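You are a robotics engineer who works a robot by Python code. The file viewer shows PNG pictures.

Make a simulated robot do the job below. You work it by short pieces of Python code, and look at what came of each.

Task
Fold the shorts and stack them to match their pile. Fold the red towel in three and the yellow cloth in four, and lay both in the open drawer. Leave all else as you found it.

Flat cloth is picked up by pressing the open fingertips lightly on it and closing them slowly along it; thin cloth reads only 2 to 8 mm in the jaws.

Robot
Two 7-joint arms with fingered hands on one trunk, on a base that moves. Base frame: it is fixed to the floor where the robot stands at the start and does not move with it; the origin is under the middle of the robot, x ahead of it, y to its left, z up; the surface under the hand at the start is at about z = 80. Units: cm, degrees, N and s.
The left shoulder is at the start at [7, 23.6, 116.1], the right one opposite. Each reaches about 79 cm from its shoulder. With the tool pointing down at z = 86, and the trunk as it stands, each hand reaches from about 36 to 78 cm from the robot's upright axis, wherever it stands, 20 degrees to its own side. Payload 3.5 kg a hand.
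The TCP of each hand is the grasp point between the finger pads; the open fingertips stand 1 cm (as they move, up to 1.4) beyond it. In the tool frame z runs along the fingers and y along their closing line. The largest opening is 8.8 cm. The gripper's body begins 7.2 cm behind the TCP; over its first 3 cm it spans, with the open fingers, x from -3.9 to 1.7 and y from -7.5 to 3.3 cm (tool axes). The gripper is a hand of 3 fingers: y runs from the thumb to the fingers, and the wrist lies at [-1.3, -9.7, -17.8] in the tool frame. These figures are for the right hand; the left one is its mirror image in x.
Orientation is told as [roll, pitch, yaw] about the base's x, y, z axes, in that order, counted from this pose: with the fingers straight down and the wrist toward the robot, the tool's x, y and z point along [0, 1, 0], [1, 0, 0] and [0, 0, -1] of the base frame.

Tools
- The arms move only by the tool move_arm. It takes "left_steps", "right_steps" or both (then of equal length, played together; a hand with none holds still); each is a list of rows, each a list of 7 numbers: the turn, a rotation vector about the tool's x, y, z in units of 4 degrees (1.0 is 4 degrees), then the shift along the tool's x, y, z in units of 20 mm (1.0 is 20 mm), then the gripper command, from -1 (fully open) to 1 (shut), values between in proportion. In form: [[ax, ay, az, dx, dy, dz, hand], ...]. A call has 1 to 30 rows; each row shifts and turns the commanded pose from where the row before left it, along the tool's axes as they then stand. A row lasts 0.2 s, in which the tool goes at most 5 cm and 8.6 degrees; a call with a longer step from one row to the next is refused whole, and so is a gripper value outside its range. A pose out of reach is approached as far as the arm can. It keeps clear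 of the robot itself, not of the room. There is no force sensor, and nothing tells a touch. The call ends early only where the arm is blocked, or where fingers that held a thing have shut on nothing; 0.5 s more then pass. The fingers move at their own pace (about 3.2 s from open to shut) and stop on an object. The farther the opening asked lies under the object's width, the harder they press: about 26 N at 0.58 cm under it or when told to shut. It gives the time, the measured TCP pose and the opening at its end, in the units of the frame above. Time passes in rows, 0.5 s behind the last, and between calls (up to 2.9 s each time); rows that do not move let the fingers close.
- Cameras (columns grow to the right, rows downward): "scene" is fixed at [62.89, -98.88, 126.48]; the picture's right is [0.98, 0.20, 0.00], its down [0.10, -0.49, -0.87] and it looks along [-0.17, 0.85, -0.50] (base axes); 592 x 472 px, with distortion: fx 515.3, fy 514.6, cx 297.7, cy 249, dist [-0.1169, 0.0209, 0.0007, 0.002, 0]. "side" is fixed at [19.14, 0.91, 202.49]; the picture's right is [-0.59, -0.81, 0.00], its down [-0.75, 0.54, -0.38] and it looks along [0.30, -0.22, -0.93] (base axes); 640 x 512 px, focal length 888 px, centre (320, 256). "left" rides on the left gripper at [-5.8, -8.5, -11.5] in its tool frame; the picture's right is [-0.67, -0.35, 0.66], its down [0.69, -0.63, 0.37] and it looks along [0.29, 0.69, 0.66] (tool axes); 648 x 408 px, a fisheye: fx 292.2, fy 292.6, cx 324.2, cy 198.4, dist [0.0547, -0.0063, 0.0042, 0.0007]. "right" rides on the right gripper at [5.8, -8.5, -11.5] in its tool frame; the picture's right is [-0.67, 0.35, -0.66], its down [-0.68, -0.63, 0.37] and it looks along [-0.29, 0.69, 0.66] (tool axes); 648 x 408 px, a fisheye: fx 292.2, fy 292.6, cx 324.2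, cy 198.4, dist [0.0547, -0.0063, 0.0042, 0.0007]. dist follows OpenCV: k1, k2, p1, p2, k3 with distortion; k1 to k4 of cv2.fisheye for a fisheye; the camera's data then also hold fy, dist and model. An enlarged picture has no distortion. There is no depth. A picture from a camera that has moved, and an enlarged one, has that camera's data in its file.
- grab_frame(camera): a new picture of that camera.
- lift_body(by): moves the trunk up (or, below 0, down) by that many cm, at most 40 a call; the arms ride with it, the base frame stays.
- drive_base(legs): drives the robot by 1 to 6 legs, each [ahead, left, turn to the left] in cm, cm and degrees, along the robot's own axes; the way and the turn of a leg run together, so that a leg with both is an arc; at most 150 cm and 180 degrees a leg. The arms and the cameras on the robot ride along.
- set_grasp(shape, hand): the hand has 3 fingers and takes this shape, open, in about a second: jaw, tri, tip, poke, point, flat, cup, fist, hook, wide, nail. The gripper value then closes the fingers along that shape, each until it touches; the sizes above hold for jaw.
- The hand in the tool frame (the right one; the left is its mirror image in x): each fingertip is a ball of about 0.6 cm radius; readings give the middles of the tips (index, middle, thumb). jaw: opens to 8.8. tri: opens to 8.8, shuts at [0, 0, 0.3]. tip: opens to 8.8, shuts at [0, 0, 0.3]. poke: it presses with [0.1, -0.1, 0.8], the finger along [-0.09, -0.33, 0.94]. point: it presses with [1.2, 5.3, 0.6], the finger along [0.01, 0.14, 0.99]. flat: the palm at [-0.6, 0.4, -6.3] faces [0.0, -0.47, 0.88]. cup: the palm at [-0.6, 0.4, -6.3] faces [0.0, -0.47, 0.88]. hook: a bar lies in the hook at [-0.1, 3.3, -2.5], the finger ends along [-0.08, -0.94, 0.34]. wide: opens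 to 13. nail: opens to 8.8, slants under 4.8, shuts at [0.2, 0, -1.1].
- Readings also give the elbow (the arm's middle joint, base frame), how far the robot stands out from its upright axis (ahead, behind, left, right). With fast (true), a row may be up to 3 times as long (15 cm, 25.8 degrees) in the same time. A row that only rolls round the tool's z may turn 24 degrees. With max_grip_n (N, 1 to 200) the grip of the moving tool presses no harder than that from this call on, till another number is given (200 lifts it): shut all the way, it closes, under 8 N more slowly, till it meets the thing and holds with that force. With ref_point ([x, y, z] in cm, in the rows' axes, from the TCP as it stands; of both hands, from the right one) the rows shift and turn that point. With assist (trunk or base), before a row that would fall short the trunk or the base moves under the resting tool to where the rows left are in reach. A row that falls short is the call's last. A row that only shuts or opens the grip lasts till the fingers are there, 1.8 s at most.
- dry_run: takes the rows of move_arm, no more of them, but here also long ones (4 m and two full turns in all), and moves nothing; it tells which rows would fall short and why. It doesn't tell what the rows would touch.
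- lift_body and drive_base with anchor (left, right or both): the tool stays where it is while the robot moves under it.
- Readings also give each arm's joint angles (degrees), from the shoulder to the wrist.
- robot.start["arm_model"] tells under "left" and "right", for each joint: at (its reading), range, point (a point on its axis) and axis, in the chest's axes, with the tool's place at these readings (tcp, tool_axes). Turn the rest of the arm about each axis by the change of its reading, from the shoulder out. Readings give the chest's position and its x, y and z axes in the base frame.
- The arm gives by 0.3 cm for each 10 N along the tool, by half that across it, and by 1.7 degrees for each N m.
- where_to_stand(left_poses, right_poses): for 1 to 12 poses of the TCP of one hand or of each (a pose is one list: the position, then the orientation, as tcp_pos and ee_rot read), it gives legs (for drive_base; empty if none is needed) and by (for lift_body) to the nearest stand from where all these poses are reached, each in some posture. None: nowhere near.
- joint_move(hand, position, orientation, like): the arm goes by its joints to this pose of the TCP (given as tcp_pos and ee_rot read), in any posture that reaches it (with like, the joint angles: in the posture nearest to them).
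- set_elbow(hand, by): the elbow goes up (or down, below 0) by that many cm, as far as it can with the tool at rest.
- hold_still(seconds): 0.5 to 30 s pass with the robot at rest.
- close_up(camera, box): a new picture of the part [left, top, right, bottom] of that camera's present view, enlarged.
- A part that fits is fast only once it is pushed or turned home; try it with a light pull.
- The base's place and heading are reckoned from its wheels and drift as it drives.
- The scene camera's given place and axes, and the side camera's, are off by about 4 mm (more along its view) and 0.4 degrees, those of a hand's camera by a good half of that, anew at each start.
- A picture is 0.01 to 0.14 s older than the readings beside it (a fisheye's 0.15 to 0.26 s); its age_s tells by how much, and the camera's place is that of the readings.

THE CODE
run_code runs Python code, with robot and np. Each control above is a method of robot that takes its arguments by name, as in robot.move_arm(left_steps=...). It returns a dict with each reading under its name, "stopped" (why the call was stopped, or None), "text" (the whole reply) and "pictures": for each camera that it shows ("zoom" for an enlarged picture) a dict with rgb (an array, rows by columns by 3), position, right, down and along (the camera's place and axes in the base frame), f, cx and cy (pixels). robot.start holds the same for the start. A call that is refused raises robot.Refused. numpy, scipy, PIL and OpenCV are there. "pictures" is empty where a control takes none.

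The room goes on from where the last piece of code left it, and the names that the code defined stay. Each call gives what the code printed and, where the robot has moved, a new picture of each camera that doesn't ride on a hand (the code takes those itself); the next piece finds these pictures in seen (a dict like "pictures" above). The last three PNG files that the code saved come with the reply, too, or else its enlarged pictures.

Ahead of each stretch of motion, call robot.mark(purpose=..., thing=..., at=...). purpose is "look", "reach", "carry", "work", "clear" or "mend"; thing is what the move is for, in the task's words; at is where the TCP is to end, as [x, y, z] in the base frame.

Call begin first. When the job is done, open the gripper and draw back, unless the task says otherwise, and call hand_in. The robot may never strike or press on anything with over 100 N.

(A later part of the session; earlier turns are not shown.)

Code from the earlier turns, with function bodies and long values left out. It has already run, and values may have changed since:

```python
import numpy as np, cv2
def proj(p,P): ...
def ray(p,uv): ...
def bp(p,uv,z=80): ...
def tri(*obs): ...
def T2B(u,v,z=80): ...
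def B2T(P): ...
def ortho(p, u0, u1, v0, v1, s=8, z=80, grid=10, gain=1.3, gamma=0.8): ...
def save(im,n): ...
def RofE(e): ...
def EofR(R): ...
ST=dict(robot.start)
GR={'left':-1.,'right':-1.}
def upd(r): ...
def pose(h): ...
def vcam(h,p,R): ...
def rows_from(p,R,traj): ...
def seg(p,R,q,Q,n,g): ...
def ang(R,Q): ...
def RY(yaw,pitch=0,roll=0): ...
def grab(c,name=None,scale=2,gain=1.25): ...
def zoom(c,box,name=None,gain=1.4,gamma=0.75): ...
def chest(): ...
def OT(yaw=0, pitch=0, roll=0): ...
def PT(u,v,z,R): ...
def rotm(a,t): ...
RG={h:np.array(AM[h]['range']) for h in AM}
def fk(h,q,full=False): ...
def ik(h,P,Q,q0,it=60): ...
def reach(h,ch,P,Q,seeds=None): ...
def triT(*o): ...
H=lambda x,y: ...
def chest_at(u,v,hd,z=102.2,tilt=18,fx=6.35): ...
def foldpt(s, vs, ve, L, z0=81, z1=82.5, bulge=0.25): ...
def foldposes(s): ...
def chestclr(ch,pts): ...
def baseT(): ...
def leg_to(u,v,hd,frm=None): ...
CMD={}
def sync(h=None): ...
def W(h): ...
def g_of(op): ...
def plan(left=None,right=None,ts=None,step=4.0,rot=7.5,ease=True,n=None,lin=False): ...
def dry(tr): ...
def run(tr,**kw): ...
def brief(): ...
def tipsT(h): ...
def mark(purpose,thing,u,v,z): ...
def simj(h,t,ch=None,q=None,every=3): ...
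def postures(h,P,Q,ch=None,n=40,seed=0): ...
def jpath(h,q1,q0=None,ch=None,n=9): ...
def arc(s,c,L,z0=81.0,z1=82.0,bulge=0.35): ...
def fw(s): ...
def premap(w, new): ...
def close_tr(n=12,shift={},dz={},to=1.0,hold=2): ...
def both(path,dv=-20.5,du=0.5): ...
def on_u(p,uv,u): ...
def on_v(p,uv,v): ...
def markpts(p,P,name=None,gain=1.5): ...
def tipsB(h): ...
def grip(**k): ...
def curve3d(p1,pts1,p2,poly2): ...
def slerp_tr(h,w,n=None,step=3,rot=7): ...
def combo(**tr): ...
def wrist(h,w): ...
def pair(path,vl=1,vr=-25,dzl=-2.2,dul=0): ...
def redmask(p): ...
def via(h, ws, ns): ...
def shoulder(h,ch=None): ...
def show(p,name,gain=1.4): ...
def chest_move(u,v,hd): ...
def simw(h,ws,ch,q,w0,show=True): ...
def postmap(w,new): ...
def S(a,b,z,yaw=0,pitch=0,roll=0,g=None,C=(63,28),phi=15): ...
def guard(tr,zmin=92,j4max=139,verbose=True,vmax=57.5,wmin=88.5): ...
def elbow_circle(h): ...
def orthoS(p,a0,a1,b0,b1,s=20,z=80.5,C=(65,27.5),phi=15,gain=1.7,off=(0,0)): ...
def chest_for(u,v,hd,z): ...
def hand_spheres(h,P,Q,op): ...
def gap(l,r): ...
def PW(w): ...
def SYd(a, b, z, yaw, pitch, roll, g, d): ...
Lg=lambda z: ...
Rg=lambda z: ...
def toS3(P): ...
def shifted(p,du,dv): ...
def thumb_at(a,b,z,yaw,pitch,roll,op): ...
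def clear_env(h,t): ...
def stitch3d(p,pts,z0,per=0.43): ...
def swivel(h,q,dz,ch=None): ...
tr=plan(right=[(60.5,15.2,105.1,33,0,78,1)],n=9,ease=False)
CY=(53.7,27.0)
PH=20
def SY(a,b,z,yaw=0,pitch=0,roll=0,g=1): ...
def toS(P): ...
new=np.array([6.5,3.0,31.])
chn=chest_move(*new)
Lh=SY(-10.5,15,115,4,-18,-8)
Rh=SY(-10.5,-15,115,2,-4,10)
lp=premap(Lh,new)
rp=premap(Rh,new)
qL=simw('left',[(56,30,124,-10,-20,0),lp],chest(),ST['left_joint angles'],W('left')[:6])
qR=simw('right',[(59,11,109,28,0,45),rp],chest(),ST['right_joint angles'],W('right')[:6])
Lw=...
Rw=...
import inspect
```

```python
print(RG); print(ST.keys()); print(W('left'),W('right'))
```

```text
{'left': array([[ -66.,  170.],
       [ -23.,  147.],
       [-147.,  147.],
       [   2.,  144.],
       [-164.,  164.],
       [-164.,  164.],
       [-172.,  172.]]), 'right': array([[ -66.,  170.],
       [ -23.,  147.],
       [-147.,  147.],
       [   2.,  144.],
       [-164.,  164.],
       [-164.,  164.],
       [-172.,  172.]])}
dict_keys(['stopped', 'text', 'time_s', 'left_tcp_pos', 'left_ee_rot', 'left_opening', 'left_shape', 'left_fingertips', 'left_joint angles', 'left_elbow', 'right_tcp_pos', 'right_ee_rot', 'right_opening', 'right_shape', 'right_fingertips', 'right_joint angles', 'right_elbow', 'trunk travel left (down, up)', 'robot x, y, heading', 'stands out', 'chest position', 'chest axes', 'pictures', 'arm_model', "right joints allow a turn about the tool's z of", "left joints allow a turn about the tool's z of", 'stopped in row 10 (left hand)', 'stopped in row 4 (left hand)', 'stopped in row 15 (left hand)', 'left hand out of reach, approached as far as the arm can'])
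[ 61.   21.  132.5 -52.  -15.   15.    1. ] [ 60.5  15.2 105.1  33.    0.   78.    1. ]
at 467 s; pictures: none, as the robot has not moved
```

```python
new=np.array([6.5,3,31.])
ch=chest_move(*new)
qL=np.array(ST['left_joint angles']);qR=np.array(ST['right_joint angles'])
wl0=np.array(postmap(W('left'),new));wr0=np.array(postmap(W('right'),new));print(wl0.round(1),wr0.round(1),toS([wl0[:3],wr0[:3]]))
Lg=SY(-10.5,15,115,4,-18,-8);Rg=SY(-10.5,-15,115,2,-8,10);print(np.round(Lg,1),np.round(Rg,1))
print('left');simw('left',[Lg],ch,qL,wl0)
for dz in (0,-6,-10,-14):
    q=swivel('right',qR,dz) if dz else qR
    print('right dz',dz,q.round())
    simw('right',[Rg],ch,q,wr0)
    simw('right',[(55,8,106,25,0,55,1),Rg],ch,q,wr0)
    simw('right',[(54,12,103,25,0,45,1),Rg],ch,q,wr0)
```

```text
[ 52.1  20.7 132.5 -51.2 -15.   15.    1. ] [ 51.7  14.9 105.1  33.8   0.   78.    1. ] [[ -3.62  -5.4 ]
 [ -6.   -10.72]]
[ 38.7  37.5 115.   24.  -18.   -8.    1. ] [ 49.    9.3 115.   22.   -8.   10.    1. ]
left
l [ 39  38 115  24 -18  -8] q [  78   69  -41  136   89 -101  108] elb [  6  56 121] vmax 56 zl 999 j4 136 e 0.0
right dz 0 [ 35.  78. -40. 125. 119.  -5.  40.]
r [ 49   9 115  22  -8  10] q [ 138   76 -145  142  162   55  -41] elb [ 47 -23 136] vmax -23 zl 119 j4 142 e 15.4
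r [ 55   8 106  25   0  55] q [ 128   99 -141  132  148    6   11] elb [ 44 -34 129] vmax -34 zl 117 j4 132 e 0.0
r [ 49   9 115  22  -8  10] q [ 138   76 -145  142  162   55  -41] elb [ 47 -23 136] vmax -23 zl 130 j4 142 e 15.4
r [ 54  12 103  25   0  45] q [ 131   81 -145  132  162   21   -5] elb [ 48 -26 133] vmax -26 zl 117 j4 132 e 0.2
r [ 49   9 115  22  -8  10] q [ 138   76 -145  142  162   55  -41] elb [ 47 -23 136] vmax -23 zl 133 j4 142 e 15.4
right dz -6 [ 24.  67. -24. 124.  99. -20.  62.]
r [ 49   9 115  22  -8  10] q [  74   64  -26  142  124 -143  146] elb [ 54 -21 118] vmax -20 zl 109 j4 142 e 0.1
r [ 55   8 106  25   0  55] q [ 21  91 -18 131  83 -28  88] elb [ 44 -37 117] vmax -34 zl 109 j4 131 e 0.0
r [ 49   9 115  22  -8  10] q [  76   66  -28  142  122 -138  144] elb [ 54 -21 119] vmax -21 zl 114 j4 142 e 0.0
r [ 54  12 103  25   0  45] q [ 36  78 -29 132  72 -52 103] elb [ 48 -33 112] vmax -33 zl 108 j4 132 e 0.0
r [ 49   9 115  22  -8  10] q [  79   70  -33  142  118 -130  140] elb [ 53 -23 121] vmax -23 zl 115 j4 142 e 0.0
right dz -10 [ 20.  59. -16. 124.  97. -31.  66.]
r [ 49   9 115  22  -8  10] q [  74   64  -26  142  124 -143  146] elb [ 54 -21 118] vmax -20 zl 104 j4 142 e 0.1
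r [ 55   8 106  25   0  55] q [ 16  81  -7 130  87 -40  86] elb [ 43 -37 112] vmax -33 zl 104 j4 130 e 0.0
r [ 49   9 115  22  -8  10] q [  76   66  -28  142  122 -138  144] elb [ 54 -21 119] vmax -21 zl 114 j4 142 e 0.0
r [ 54  12 103  25   0  45] q [ 32  72 -22 132  75 -58 100] elb [ 47 -32 109] vmax -32 zl 103 j4 132 e 0.0
r [ 49   9 115  22  -8  10] q [  79   70  -33  142  118 -130  140] elb [ 53 -23 121] vmax -23 zl 112 j4 142 e 0.0
right dz -14 [ 18.  49.  -9. 124.  96. -42.  68.]
r [ 49   9 115  22  -8  10] q [  74   64  -26  142  124 -143  146] elb [ 54 -21 118] vmax -20 zl 100 j4 142 e 0.1
r [ 55   8 106  25   0  55] q [ 15  70   0 130  89 -53  85] elb [ 43 -36 107] vmax -31 zl 100 j4 130 e 0.0
r [ 49   9 115  22  -8  10] q [  76   66  -28  142  122 -138  144] elb [ 54 -21 119] vmax -21 zl 109 j4 142 e 0.0
r [ 54  12 103  25   0  45] q [ 28  65 -15 132  77 -67  98] elb [ 46 -31 106] vmax -30 zl 99 j4 132 e 0.0
r [ 49   9 115  22  -8  10] q [  79   70  -33  142  118 -130  140] elb [ 53 -23 121] vmax -23 zl 108 j4 142 e 0.0
at 467 s; pictures: none, as the robot has not moved
```

```python
def simq(h,ws,ch,q,w0):
    q=np.array(q,float);prev=np.array(w0[:6],float);vm=-99;zl=999;j4=0;em=0;lim=999;j6=999;qs=[]
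    for w in ws:
        n=int(max(np.linalg.norm(np.array(w[:3])-prev[:3])/3,np.abs(np.array(w[3:6])-prev[3:6]).max()/6))+1
        for t in np.arange(1,n+1)/n:
            x=prev*(1-t)+np.array(w[:6])*t
            q,e,pts=ik(h,ch[1].T@(T2B(*x[:3])-ch[0]),ch[1].T@OT(*x[3:6]),q);el=B2T(pts[3]@ch[1].T+ch[0]);wv=B2T(pts[5]@ch[1].T+ch[0])
            vm=max(vm,el[1],wv[1]-2.5);j4=max(j4,q[3]);em=max(em,e);lim=min(lim,(q-RG[h][:,0]).min(),(RG[h][:,1]-q).min());j6=min(j6,abs(q[5]))
            if el[0]>35: zl=min(zl,el[2])
        prev=np.array(w[:6],float);qs.append(q.round().astype(int))
    return dict(vm=round(vm),zl=round(zl),j4=round(j4),e=round(em,1),lim=round(lim),j6=round(j6)),qs
def fold1(sg):
    y,ro=(0,-6) if sg>0 else (0,6)
    return [SY(-9.5,15*sg,114,y,-10,ro),SY(-5,15*sg,108.5,y,-10,ro),SY(0,15*sg,104,y,-10,ro),SY(9,15*sg,96,y,-15,ro),SY(2,15*sg,89,y,-25,ro),SY(-6.5,15*sg,83,y,-30,ro)]
qR6=swivel('right',qR,-8)
for new in [(6.5,3,31),(6,-2,30),(4,-2,28),(3,0,25),(2,2,22),(0,3,20),(4,-4,32),(2,-3,28),(8,-5,35)]:
    new=np.array(new,float);ch=chest_move(*new)
    a,qa=simq('left',fold1(1),ch,qL,postmap(W('left'),new));b,qb=simq('right',fold1(-1),ch,qR6,postmap(W('right'),new))
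    print(new,a,b,qb[0])
```

```text
[ 6.5  3.  31. ] {'vm': 56, 'zl': 999, 'j4': 129, 'e': np.float64(0.0), 'lim': 15, 'j6': 56} {'vm': 6, 'zl': 92, 'j4': 142, 'e': np.float64(0.0), 'lim': 2, 'j6': 27} [  77   63  -33  141  123 -147  151]
[ 6. -2. 30.] {'vm': 52, 'zl': 999, 'j4': 124, 'e': np.float64(0.0), 'lim': 20, 'j6': 45} {'vm': 6, 'zl': 98, 'j4': 138, 'e': np.float64(0.0), 'lim': 6, 'j6': 27} [  97   63  -58  133  107 -123  141]
[ 4. -2. 28.] {'vm': 52, 'zl': 999, 'j4': 121, 'e': np.float64(0.0), 'lim': 23, 'j6': 46} {'vm': 6, 'zl': 99, 'j4': 134, 'e': np.float64(0.0), 'lim': 10, 'j6': 28} [  95   61  -57  129  103 -119  134]
[ 3.  0. 25.] {'vm': 54, 'zl': 999, 'j4': 124, 'e': np.float64(0.0), 'lim': 20, 'j6': 51} {'vm': 6, 'zl': 99, 'j4': 133, 'e': np.float64(0.0), 'lim': 11, 'j6': 28} [  93   62  -56  128  100 -116  128]
[ 2.  2. 22.] {'vm': 55, 'zl': 999, 'j4': 127, 'e': np.float64(0.0), 'lim': 17, 'j6': 57} {'vm': 6, 'zl': 98, 'j4': 131, 'e': np.float64(0.0), 'lim': 13, 'j6': 28} [  92   62  -55  126   98 -112  122]
[ 0.  3. 20.] {'vm': 56, 'zl': 999, 'j4': 125, 'e': np.float64(0.0), 'lim': 19, 'j6': 59} {'vm': 6, 'zl': 98, 'j4': 129, 'e': np.float64(0.0), 'lim': 15, 'j6': 28} [  90   61  -54  122   95 -108  115]
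[ 4. -4. 32.] {'vm': 49, 'zl': 999, 'j4': 116, 'e': np.float64(0.0), 'lim': 28, 'j6': 41} {'vm': 6, 'zl': 99, 'j4': 135, 'e': np.float64(0.0), 'lim': 9, 'j6': 27} [  95   63  -58  129  104 -122  138]
[ 2. -3. 28.] {'vm': 50, 'zl': 999, 'j4': 116, 'e': np.float64(0.0), 'lim': 28, 'j6': 44} {'vm': 6, 'zl': 99, 'j4': 132, 'e': np.float64(0.0), 'lim': 12, 'j6': 28} [  93   60  -57  124   99 -117  129]
[ 8. -5. 35.] {'vm': 48, 'zl': 999, 'j4': 119, 'e': np.float64(0.0), 'lim': 25, 'j6': 39} {'vm': 6, 'zl': 98, 'j4': 140, 'e': np.float64(0.0), 'lim': 4, 'j6': 27} [ 101   62  -62  135  113 -129  152]
at 467 s; pictures: none, as the robot has not moved
```

```python
new=np.array([4,-3,29.])
w=postmap(W('right'),new);mark('carry','yellow cloth',*w[:3])
r=upd(robot.set_elbow(hand='right',by=-8));print(r['stopped']);brief()
r=upd(robot.drive_base(legs=[leg_to(*new)]));print(r['stopped'],baseT());sync();brief()
```

```text
None
left cmd [ 61.   21.  132.5 -52.  -15.   15.    1. ] err [ 0.01 -0.03 -0.07] 0.3 open 0.0 J [106  28 -31  78 115 -98  20] elb [ 34.  43. 127.]
right cmd [ 60.5  15.2 105.1  33.    0.   78.    1. ] err [0.03 0.1  0.  ] 0.5 open 0.51 J [ 22  64 -21 124  97 -25  64] elb [ 53. -32. 104.]
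None [ 4.19 -2.87 28.9 ]
left cmd [ 50.4  13.2 132.4 -52.8 -15.   14.9   1. ] err [0. 0. 0.] 0.0 open 0.0 J [106  28 -31  78 115 -98  20] elb [ 24.  36. 127.]
right cmd [ 49.8   7.5 105.1  32.1  -0.3  78.4   1. ] err [0. 0. 0.] 0.0 open 0.51 J [ 22  64 -21 124  98 -24  64] elb [ 41. -39. 104.]
at 470 s; pictures: scene, side
```

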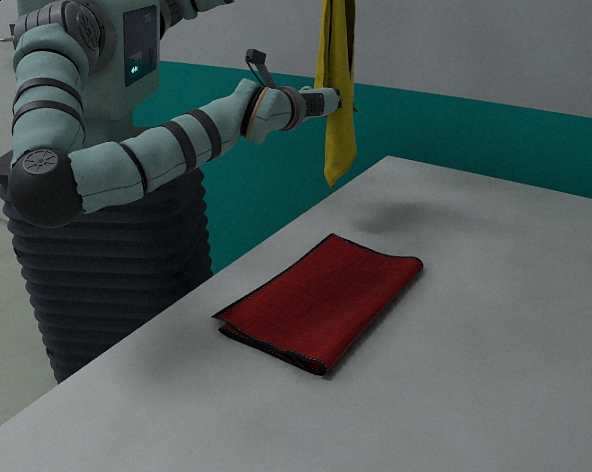

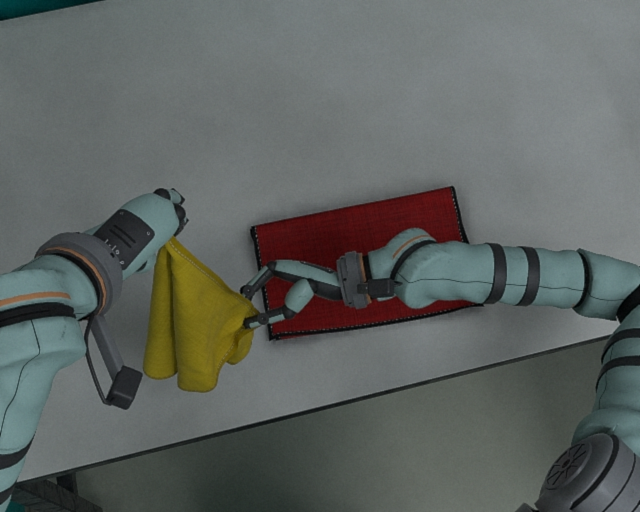

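```python
print(toS([W('left')[:3],W('right')[:3]]))
L=[SY(-8.5,1.5,128,-35,-13,4),SY(-9.8,14.5,116,0,-10,-6)]
R_=[SY(-9.8,-16,113.5,6,-5,42),SY(-9.8,-14.5,116,0,-10,6)]
tr=plan(L,R_,step=3.0,rot=6.5)
print([round(float(np.linalg.norm(a[0]-b[0])),1) for a,b in zip(tr['left'],tr['right'])])
print([round(gap(a,b),1) for a,b in zip(tr['left'],tr['right'])])
print([round(max(a[0][2]-44.5,b[0][2]-32.5),1) for a,b in zip(tr['left'],tr['right'])])
print(guard(tr,vmax=52.5),dry(tr))
```

```text
[[ -7.85 -11.88]
 [-10.36 -16.97]]
[27.1, 25.5, 24.2, 23.2, 22.6, 22.6, 23.1, 23.6, 24.4, 25.5, 26.7, 28.2, 29.0]
[23.0, 22.0, 21.0, 20.0, 19.6, 19.6, 20.1, 18.9, 17.5, 16.4, 15.5, 14.9, 14.6]
[np.float64(87.9), np.float64(87.5), np.float64(86.8), np.float64(85.9), np.float64(84.9), np.float64(83.9), np.float64(82.7), np.float64(82.1), np.float64(82.6), np.float64(83.0), np.float64(83.3), np.float64(83.5), np.float64(83.5)]
left elbow low 999 wrist low 146 vmax 50 j4 119 lim 25 err 0.0 end [ 78.  72. -39. 119.  98. -95.  86.] [  4.  50. 121.] OK
right elbow low 105 wrist low 109 vmax 3 j4 132 lim 12 err 0.0 end [ 101.   62.  -60.  127.  106. -119.  135.] [ 50. -23. 127.] OK
13 rows: every row is in reach
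True True
at 473 s; pictures: scene, side
```

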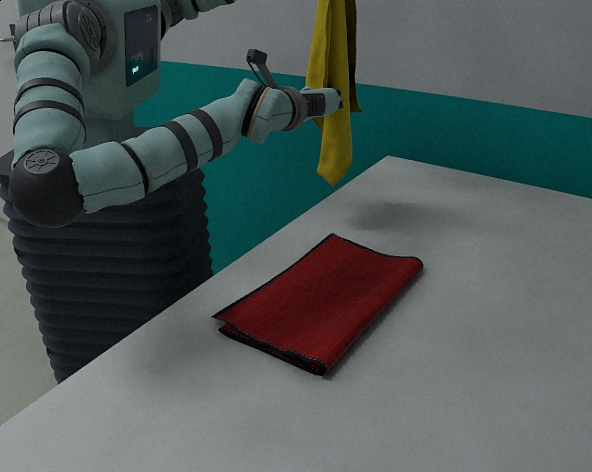

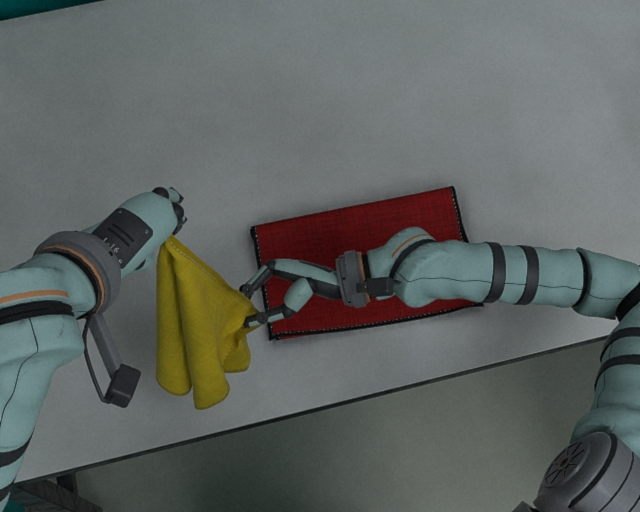

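```python
mark('work','yellow cloth',*L[-1][:3])
r=run(tr);upd(robot.hold_still(seconds=1.5));brief()
ps=grab('scene','s');pd=grab('side','d');pr=grab('right','r')
```

```text
left cmd [ 39.5  37.3 116.   20.  -10.   -6.    1. ] err [ 0.02  0.06 -0.05] 0.4 open 0.0 J [ 78  73 -40 120  99 -95  86] elb [  4.  50. 121.]
right cmd [ 49.5  10.  116.   20.  -10.    6.    1. ] err [-0.07  0.09 -0.08] 0.2 open 0.43 J [ 102   62  -61  128  107 -119  136] elb [ 50. -23. 128.]
at 479 s; pictures: scene, side, s.png, d.png, r.png
```

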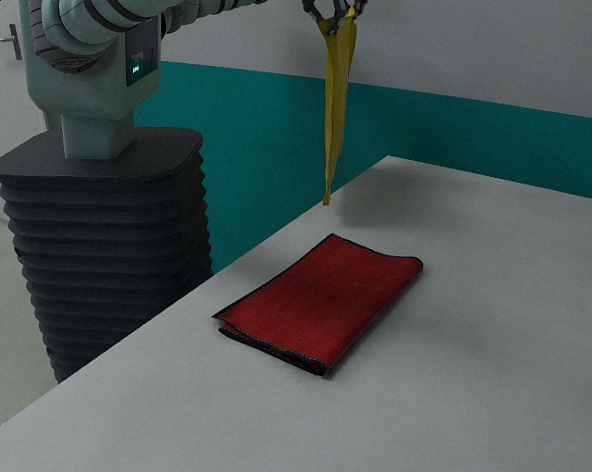

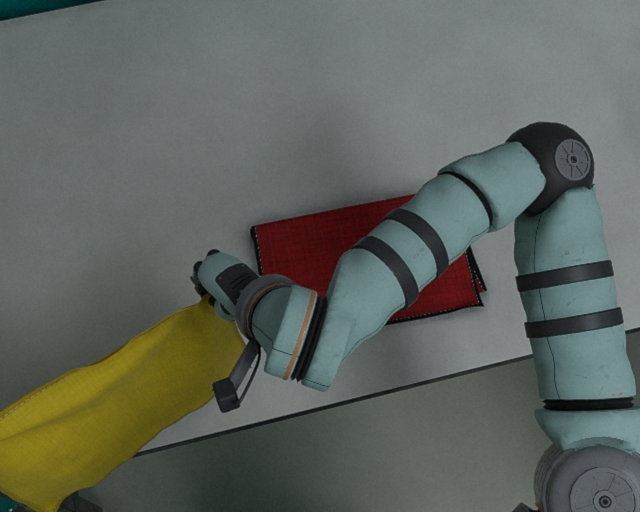

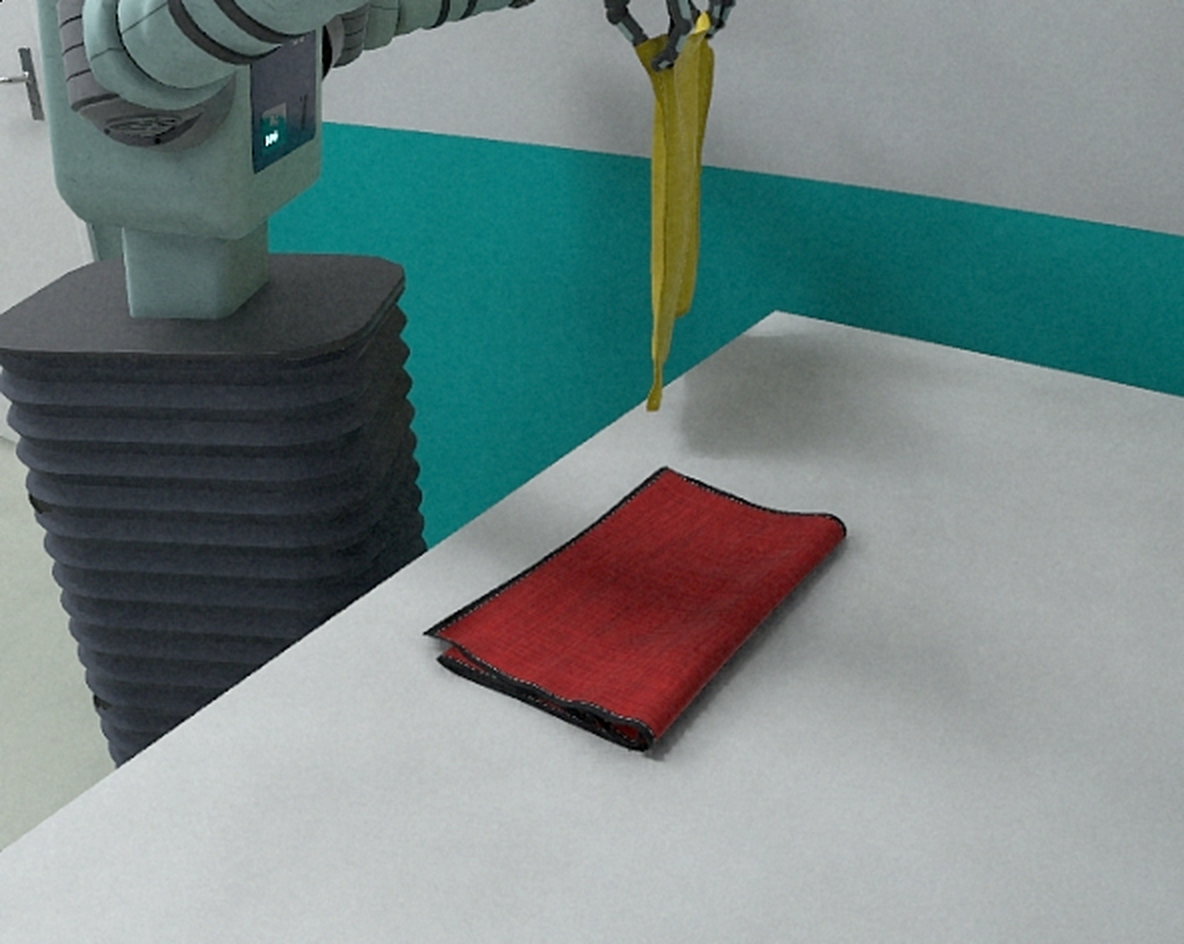

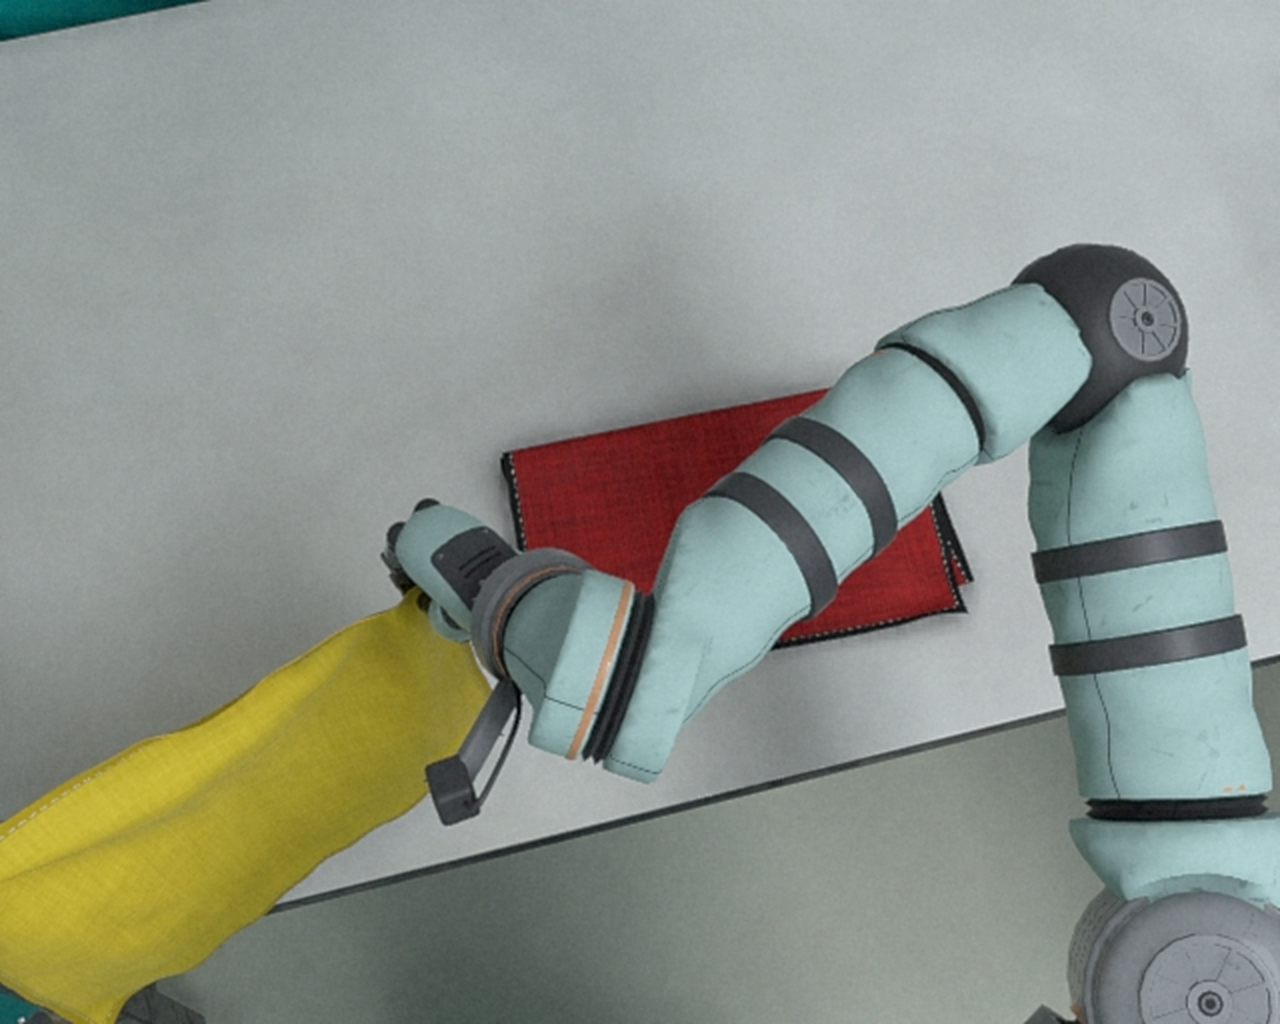

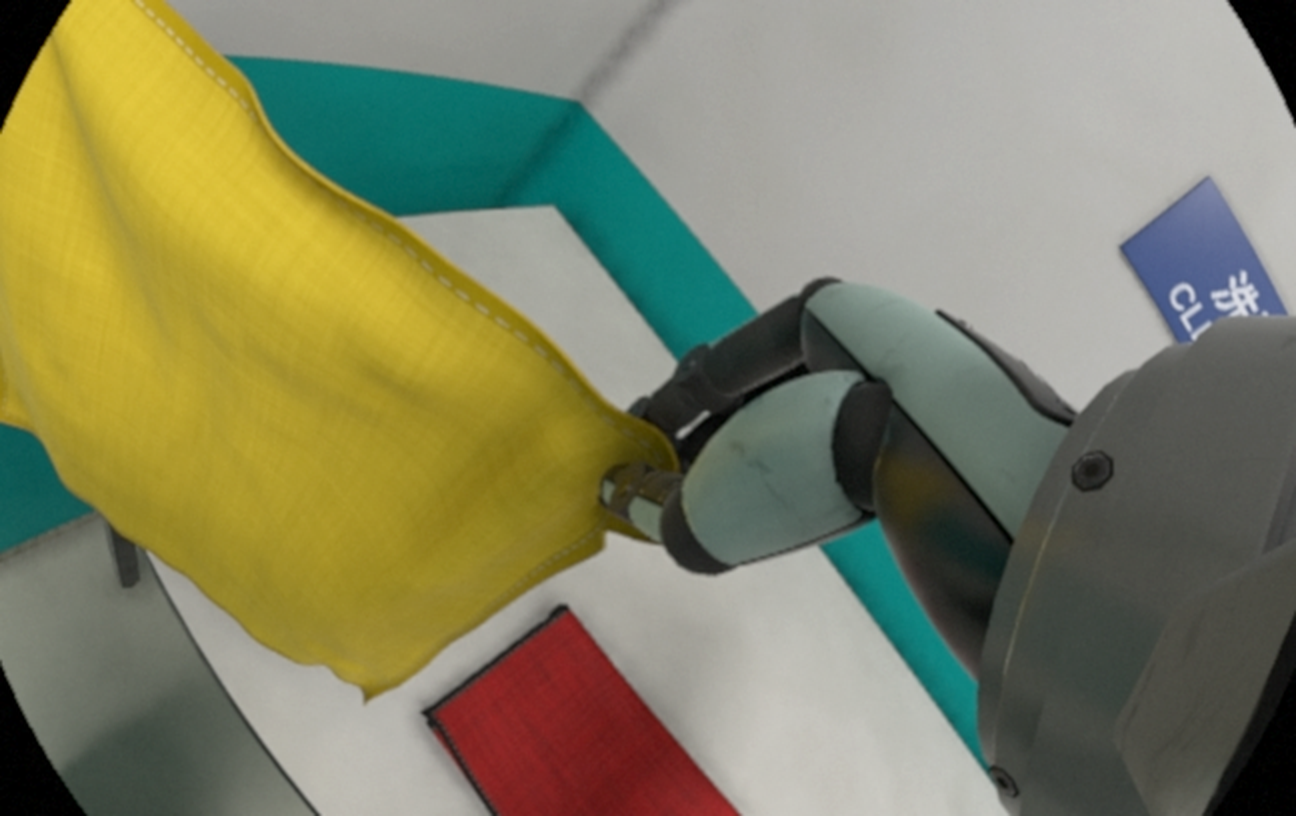

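```python
pl=grab('left','l');pr=grab('right','r');ps=grab('scene');pd=grab('side')
zs=zoom('scene',(280,0,400,220),'zs')
```

```text
at 479 s; pictures: l.png, r.png, zs.png
```

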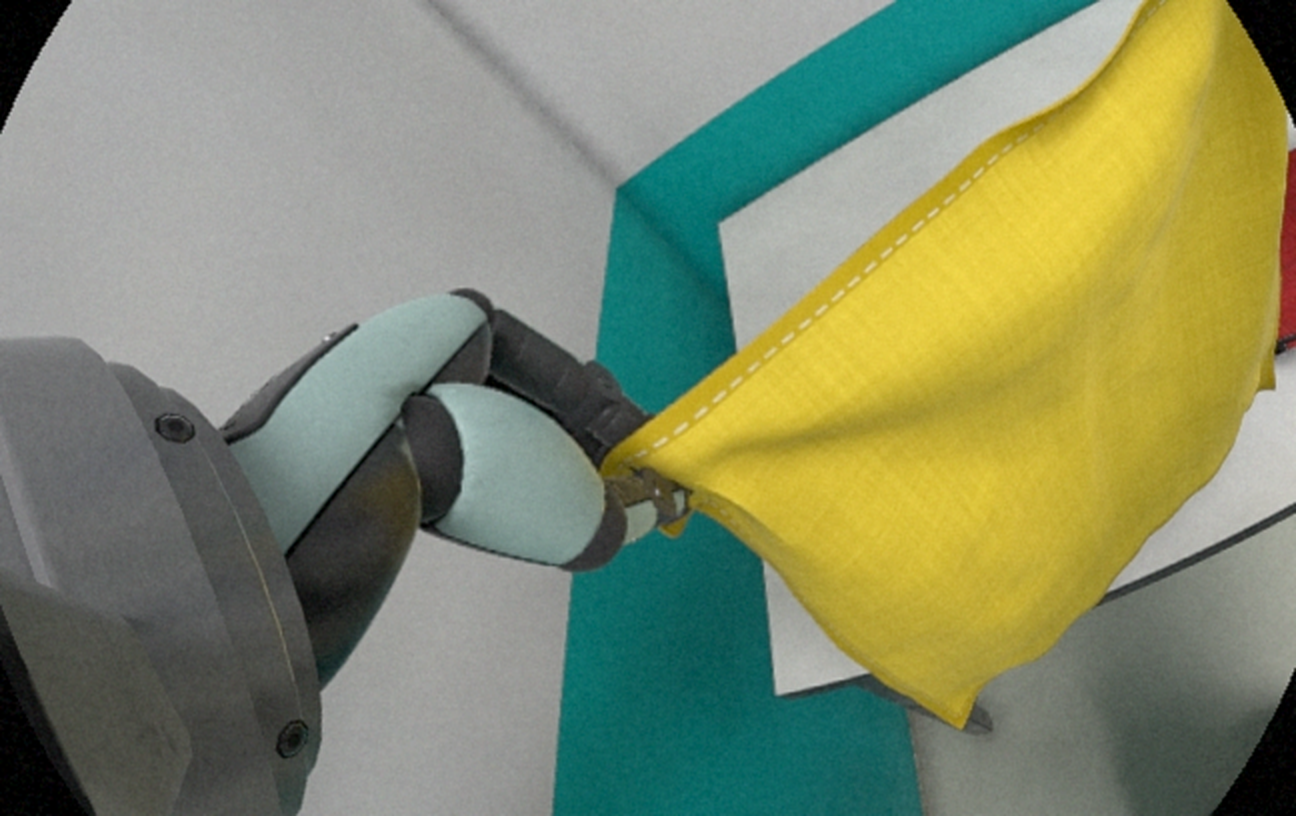

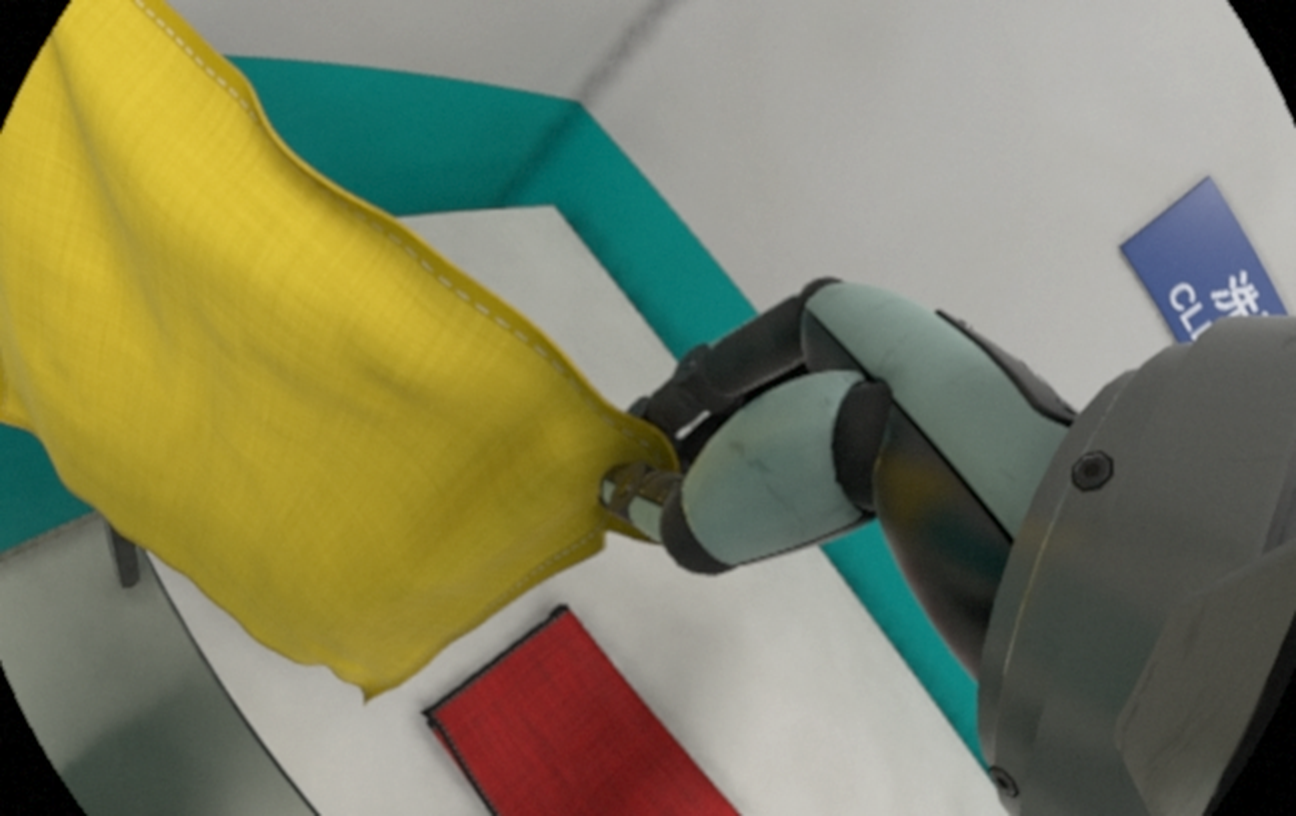

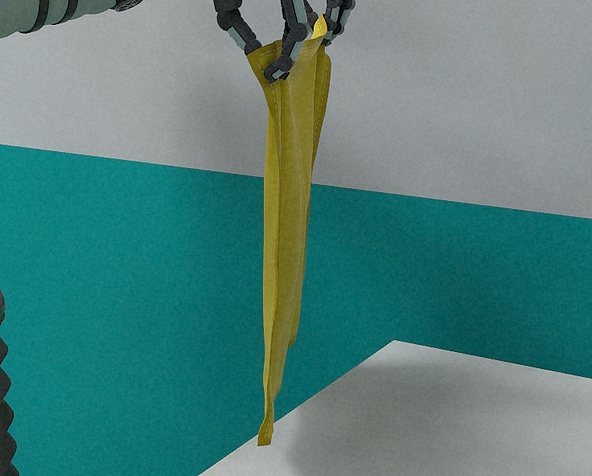

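```python
cR=triT((pl,(1275/2,389/2)),(pr,(365/2,703/2)));cL=triT((pl,(962/2,729/2)),(pr,(0/2,422/2)))
print(cR,cL,toS([cR[0],cL[0]]))
print('edge L',[B2T(x).round(1) for x in bp(pl,np.array([[777,694],[860,675],[1110,592],[1295,503]])/2,80.1)])
print('edge R',[B2T(x).round(1) for x in bp(pr,np.array([[318,812],[230,690],[150,560],[555,207]])/2,80.1)])
print('red',[B2T(x).round(1) for x in bp(pr,np.array([[424,712],[565,605]])/2,82)])
```

```text
([50.7, 8.5, 84.2], [0.04, 0.04]) ([37.3, 37.9, 83.4], [0.05, 0.05]) [[ -9.15 -16.36]
 [-11.68  15.85]]
edge L [array([44. , 53.4, 80.1]), array([43.9, 45.7, 80.1]), array([43.9, 25.5, 80.1]), array([43.9, 10.2, 80.1])]
edge R [array([44. ,  4.3, 80.1]), array([44.2, 14.6, 80.1]), array([44. , 25.3, 80.1]), array([119.4,  53.2,  80.1])]
red [array([54.6,  5.2, 82. ]), array([71.8,  4. , 82. ])]
at 479 s; pictures: none, as the robot has not moved
```

```python
def both(lst,half=14.6,dzl=0.4):
    return [SY(a,half,z+dzl,0,p,-6) for a,z,p in lst],[SY(a,-half,z-dzl,0,p,6) for a,z,p in lst]
L,R_=both([(-9.6,113.6,-10),(-8.6,111.6,-10),(-5,108.8,-10),(0,104.4,-10),(4,100.4,-12)])
tr=plan(L,R_,step=1.5,rot=4)
mark('work','yellow cloth',*L[-1][:3])
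if guard(tr,vmax=52.5) and dry(tr):
    r=run(tr);brief()
    pl=grab('left','l');pr=grab('right','r');ps=grab('scene');pd=grab('side')
    save(np.hstack([orthoS(pl,-16,16,-22,22,s=16,C=CY,phi=PH,gain=1.2),orthoS(pr,-16,16,-22,22,s=16,C=CY,phi=PH,gain=1.2)]),'o')
```

```text
left elbow low 999 wrist low 116 vmax 51 j4 120 lim 24 err 0.0 end [ 67.  50. -46.  91.  67. -72.  65.] [ 12.  47. 111.] OK
right elbow low 114 wrist low 115 vmax 7 j4 129 lim 15 err 0.0 end [ 76.  51. -63. 104.  63. -91. 110.] [ 51. -21. 114.] OK
16 rows: every row is in reach
left cmd [ 52.5  42.1 100.8  20.  -12.   -6.    1. ] err [ 0.03  0.02 -0.  ] 0.2 open 0.0 J [ 66  50 -45  92  67 -73  65] elb [ 11.  47. 110.]
right cmd [ 62.5  14.6 100.   20.  -12.    6.    1. ] err [-0.06  0.03 -0.07] 0.3 open 0.43 J [ 76  51 -63 105  64 -92 110] elb [ 51. -22. 114.]
at 484 s; pictures: scene, side, l.png, r.png, o.png
```

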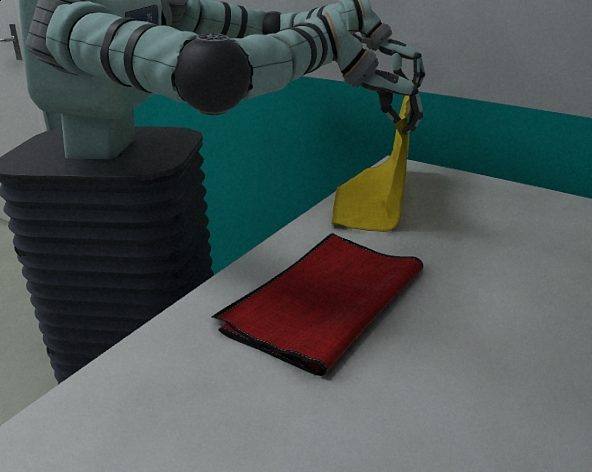

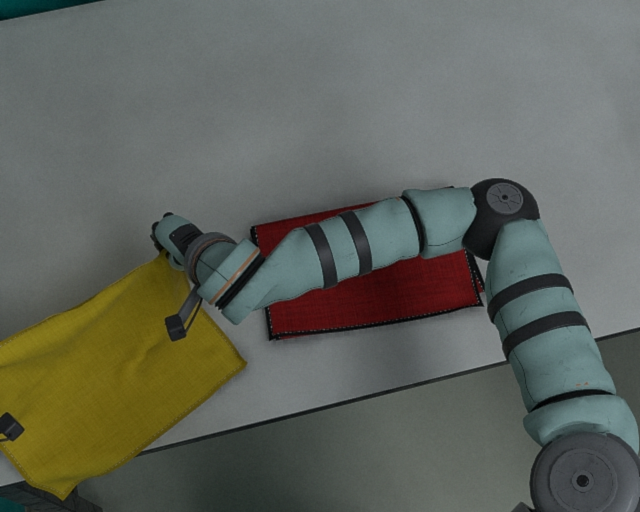

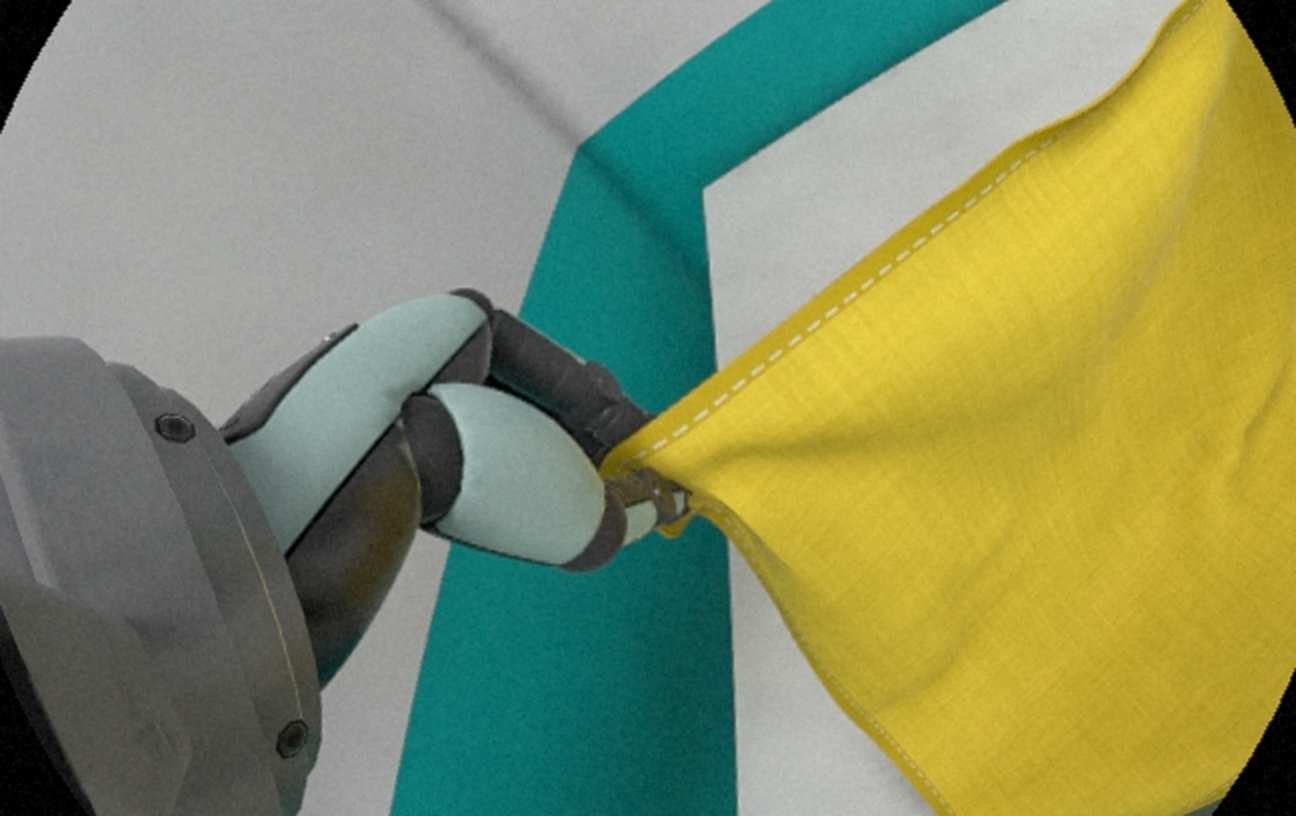

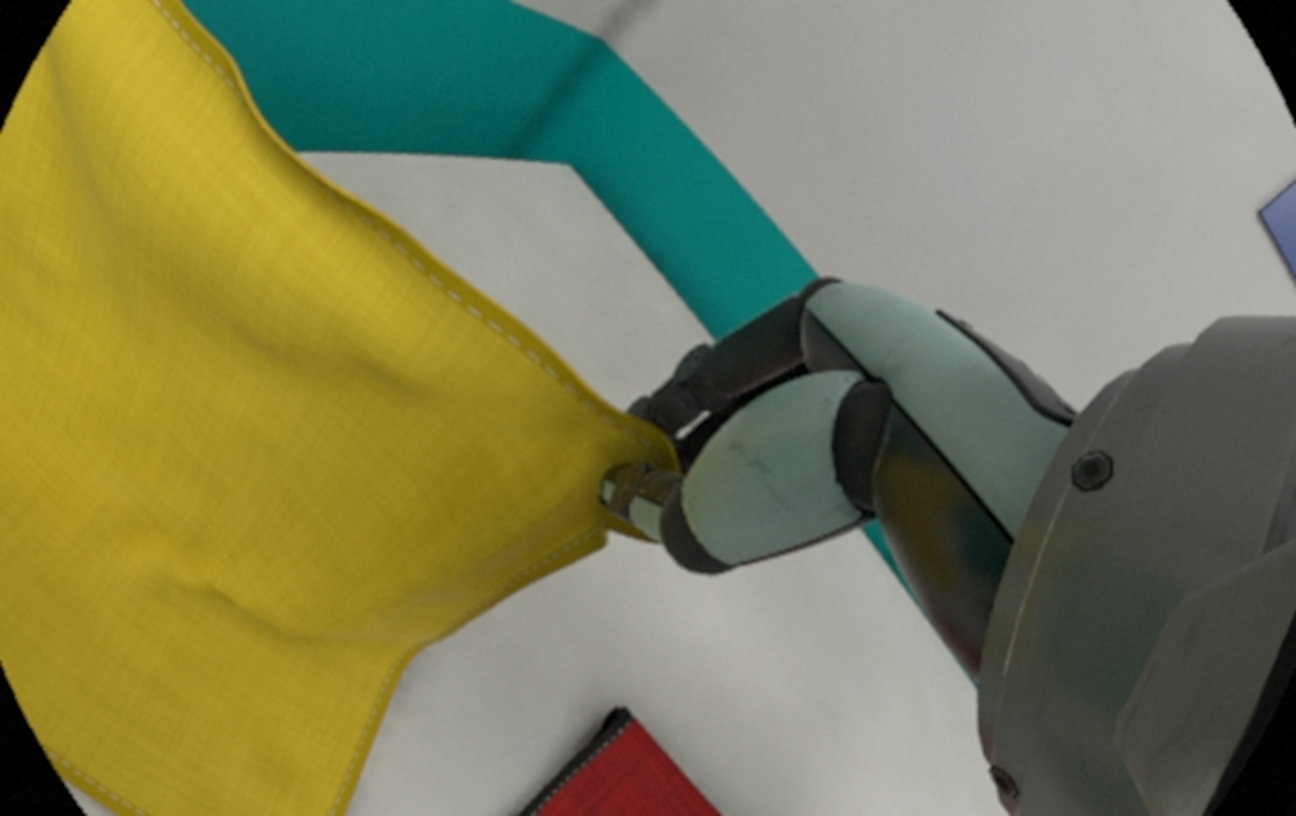

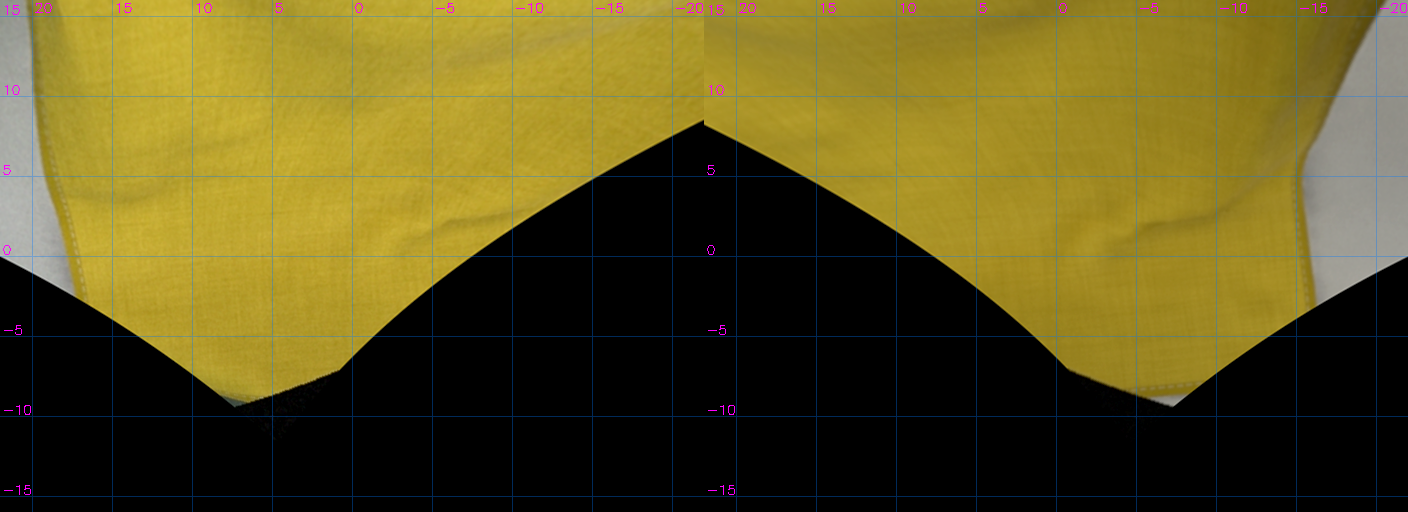

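```python
pd=grab('side');zd=zoom('side',(0,290,280,512),'zd');zs=zoom('scene',(310,130,430,245),'zs')
save(orthoS(shifted(zd,0.1,0.8),-16,12,-22,22,s=24,C=CY,phi=PH,gain=1.5),'o')
```

```text
at 484 s; pictures: zd.png, zs.png, o.png
```

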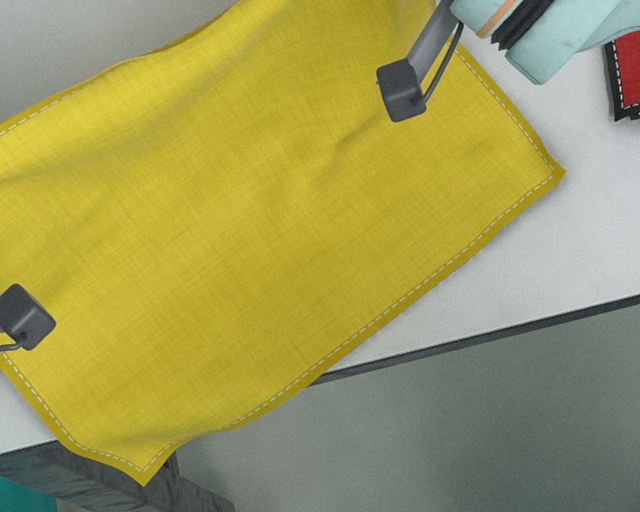

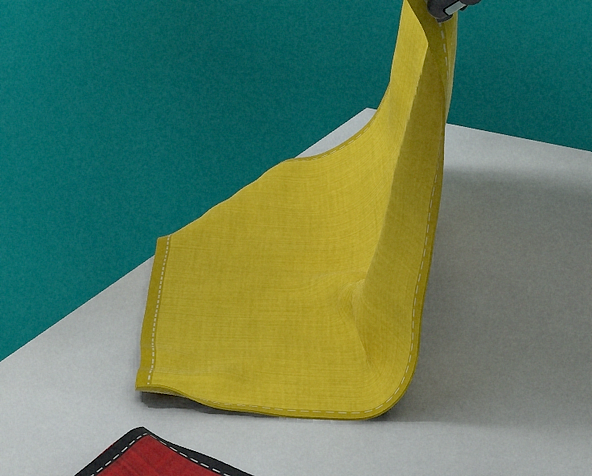

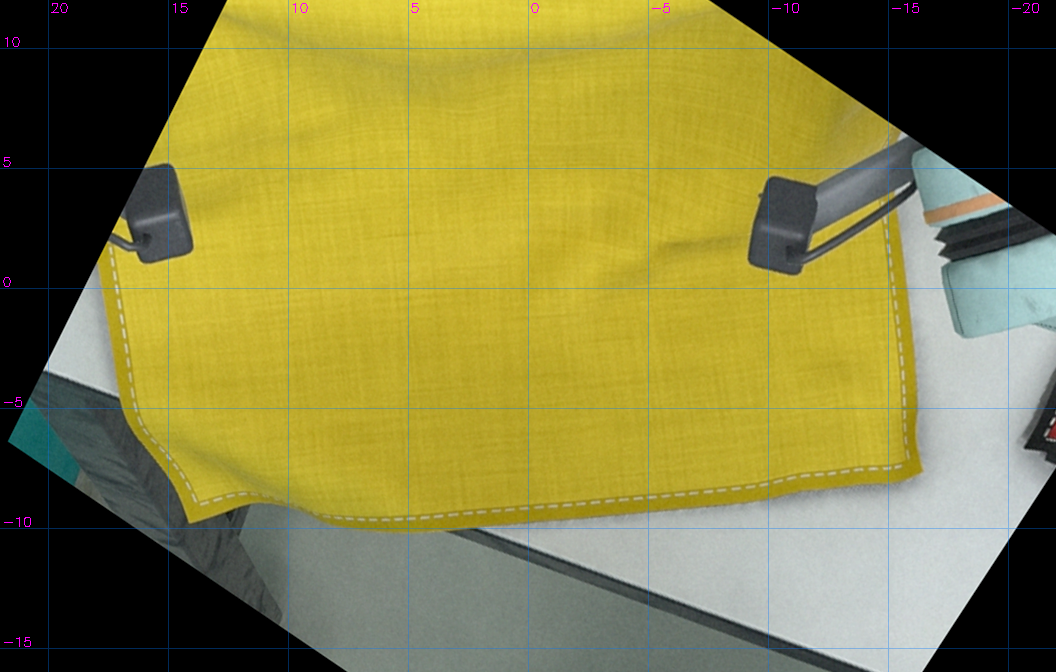

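```python
L=[SY(8,15,100,0,-14,-6),SY(12.3,15.4,99,0,-20,-6)];R_=[SY(7.6,-14.2,99,0,-14,6),SY(11.8,-13.8,97.5,0,-20,6)]
tr=plan(L,R_,step=1.4,rot=4)
mark('work','yellow cloth',*L[-1][:3])
if guard(tr,vmax=52.5) and dry(tr):
    r=run(tr);brief()
    zd=zoom('side',(0,290,280,512));zs=zoom('scene',(320,100,470,245),'zs')
    save(orthoS(shifted(zd,0.1,0.8),-16,12,-22,22,s=24,C=CY,phi=PH,gain=1.5),'o')
```

```text
left elbow low 999 wrist low 112 vmax 47 j4 89 lim 55 err 0.0 end [ 69.  39. -46.  69.  56. -53.  50.] [ 16.  44. 109.] OK
right elbow low 112 wrist low 111 vmax 10 j4 103 lim 41 err 0.0 end [ 74.  44. -65.  86.  46. -75. 101.] [ 51. -18. 112.] OK
8 rows: every row is in reach
left cmd [ 60.   45.7  99.   20.  -20.   -6.    1. ] err [ 0.11  0.02 -0.03] 0.3 open 0.0 J [ 69  40 -45  70  56 -54  51] elb [ 16.  44. 109.]
right cmd [ 69.5  18.1  97.5  20.  -20.    6.    1. ] err [-0.07  0.09 -0.1 ] 0.3 open 0.43 J [ 74  44 -64  87  46 -76 101] elb [ 51. -18. 112.]
at 486 s; pictures: scene, side, zs.png, o.png
```

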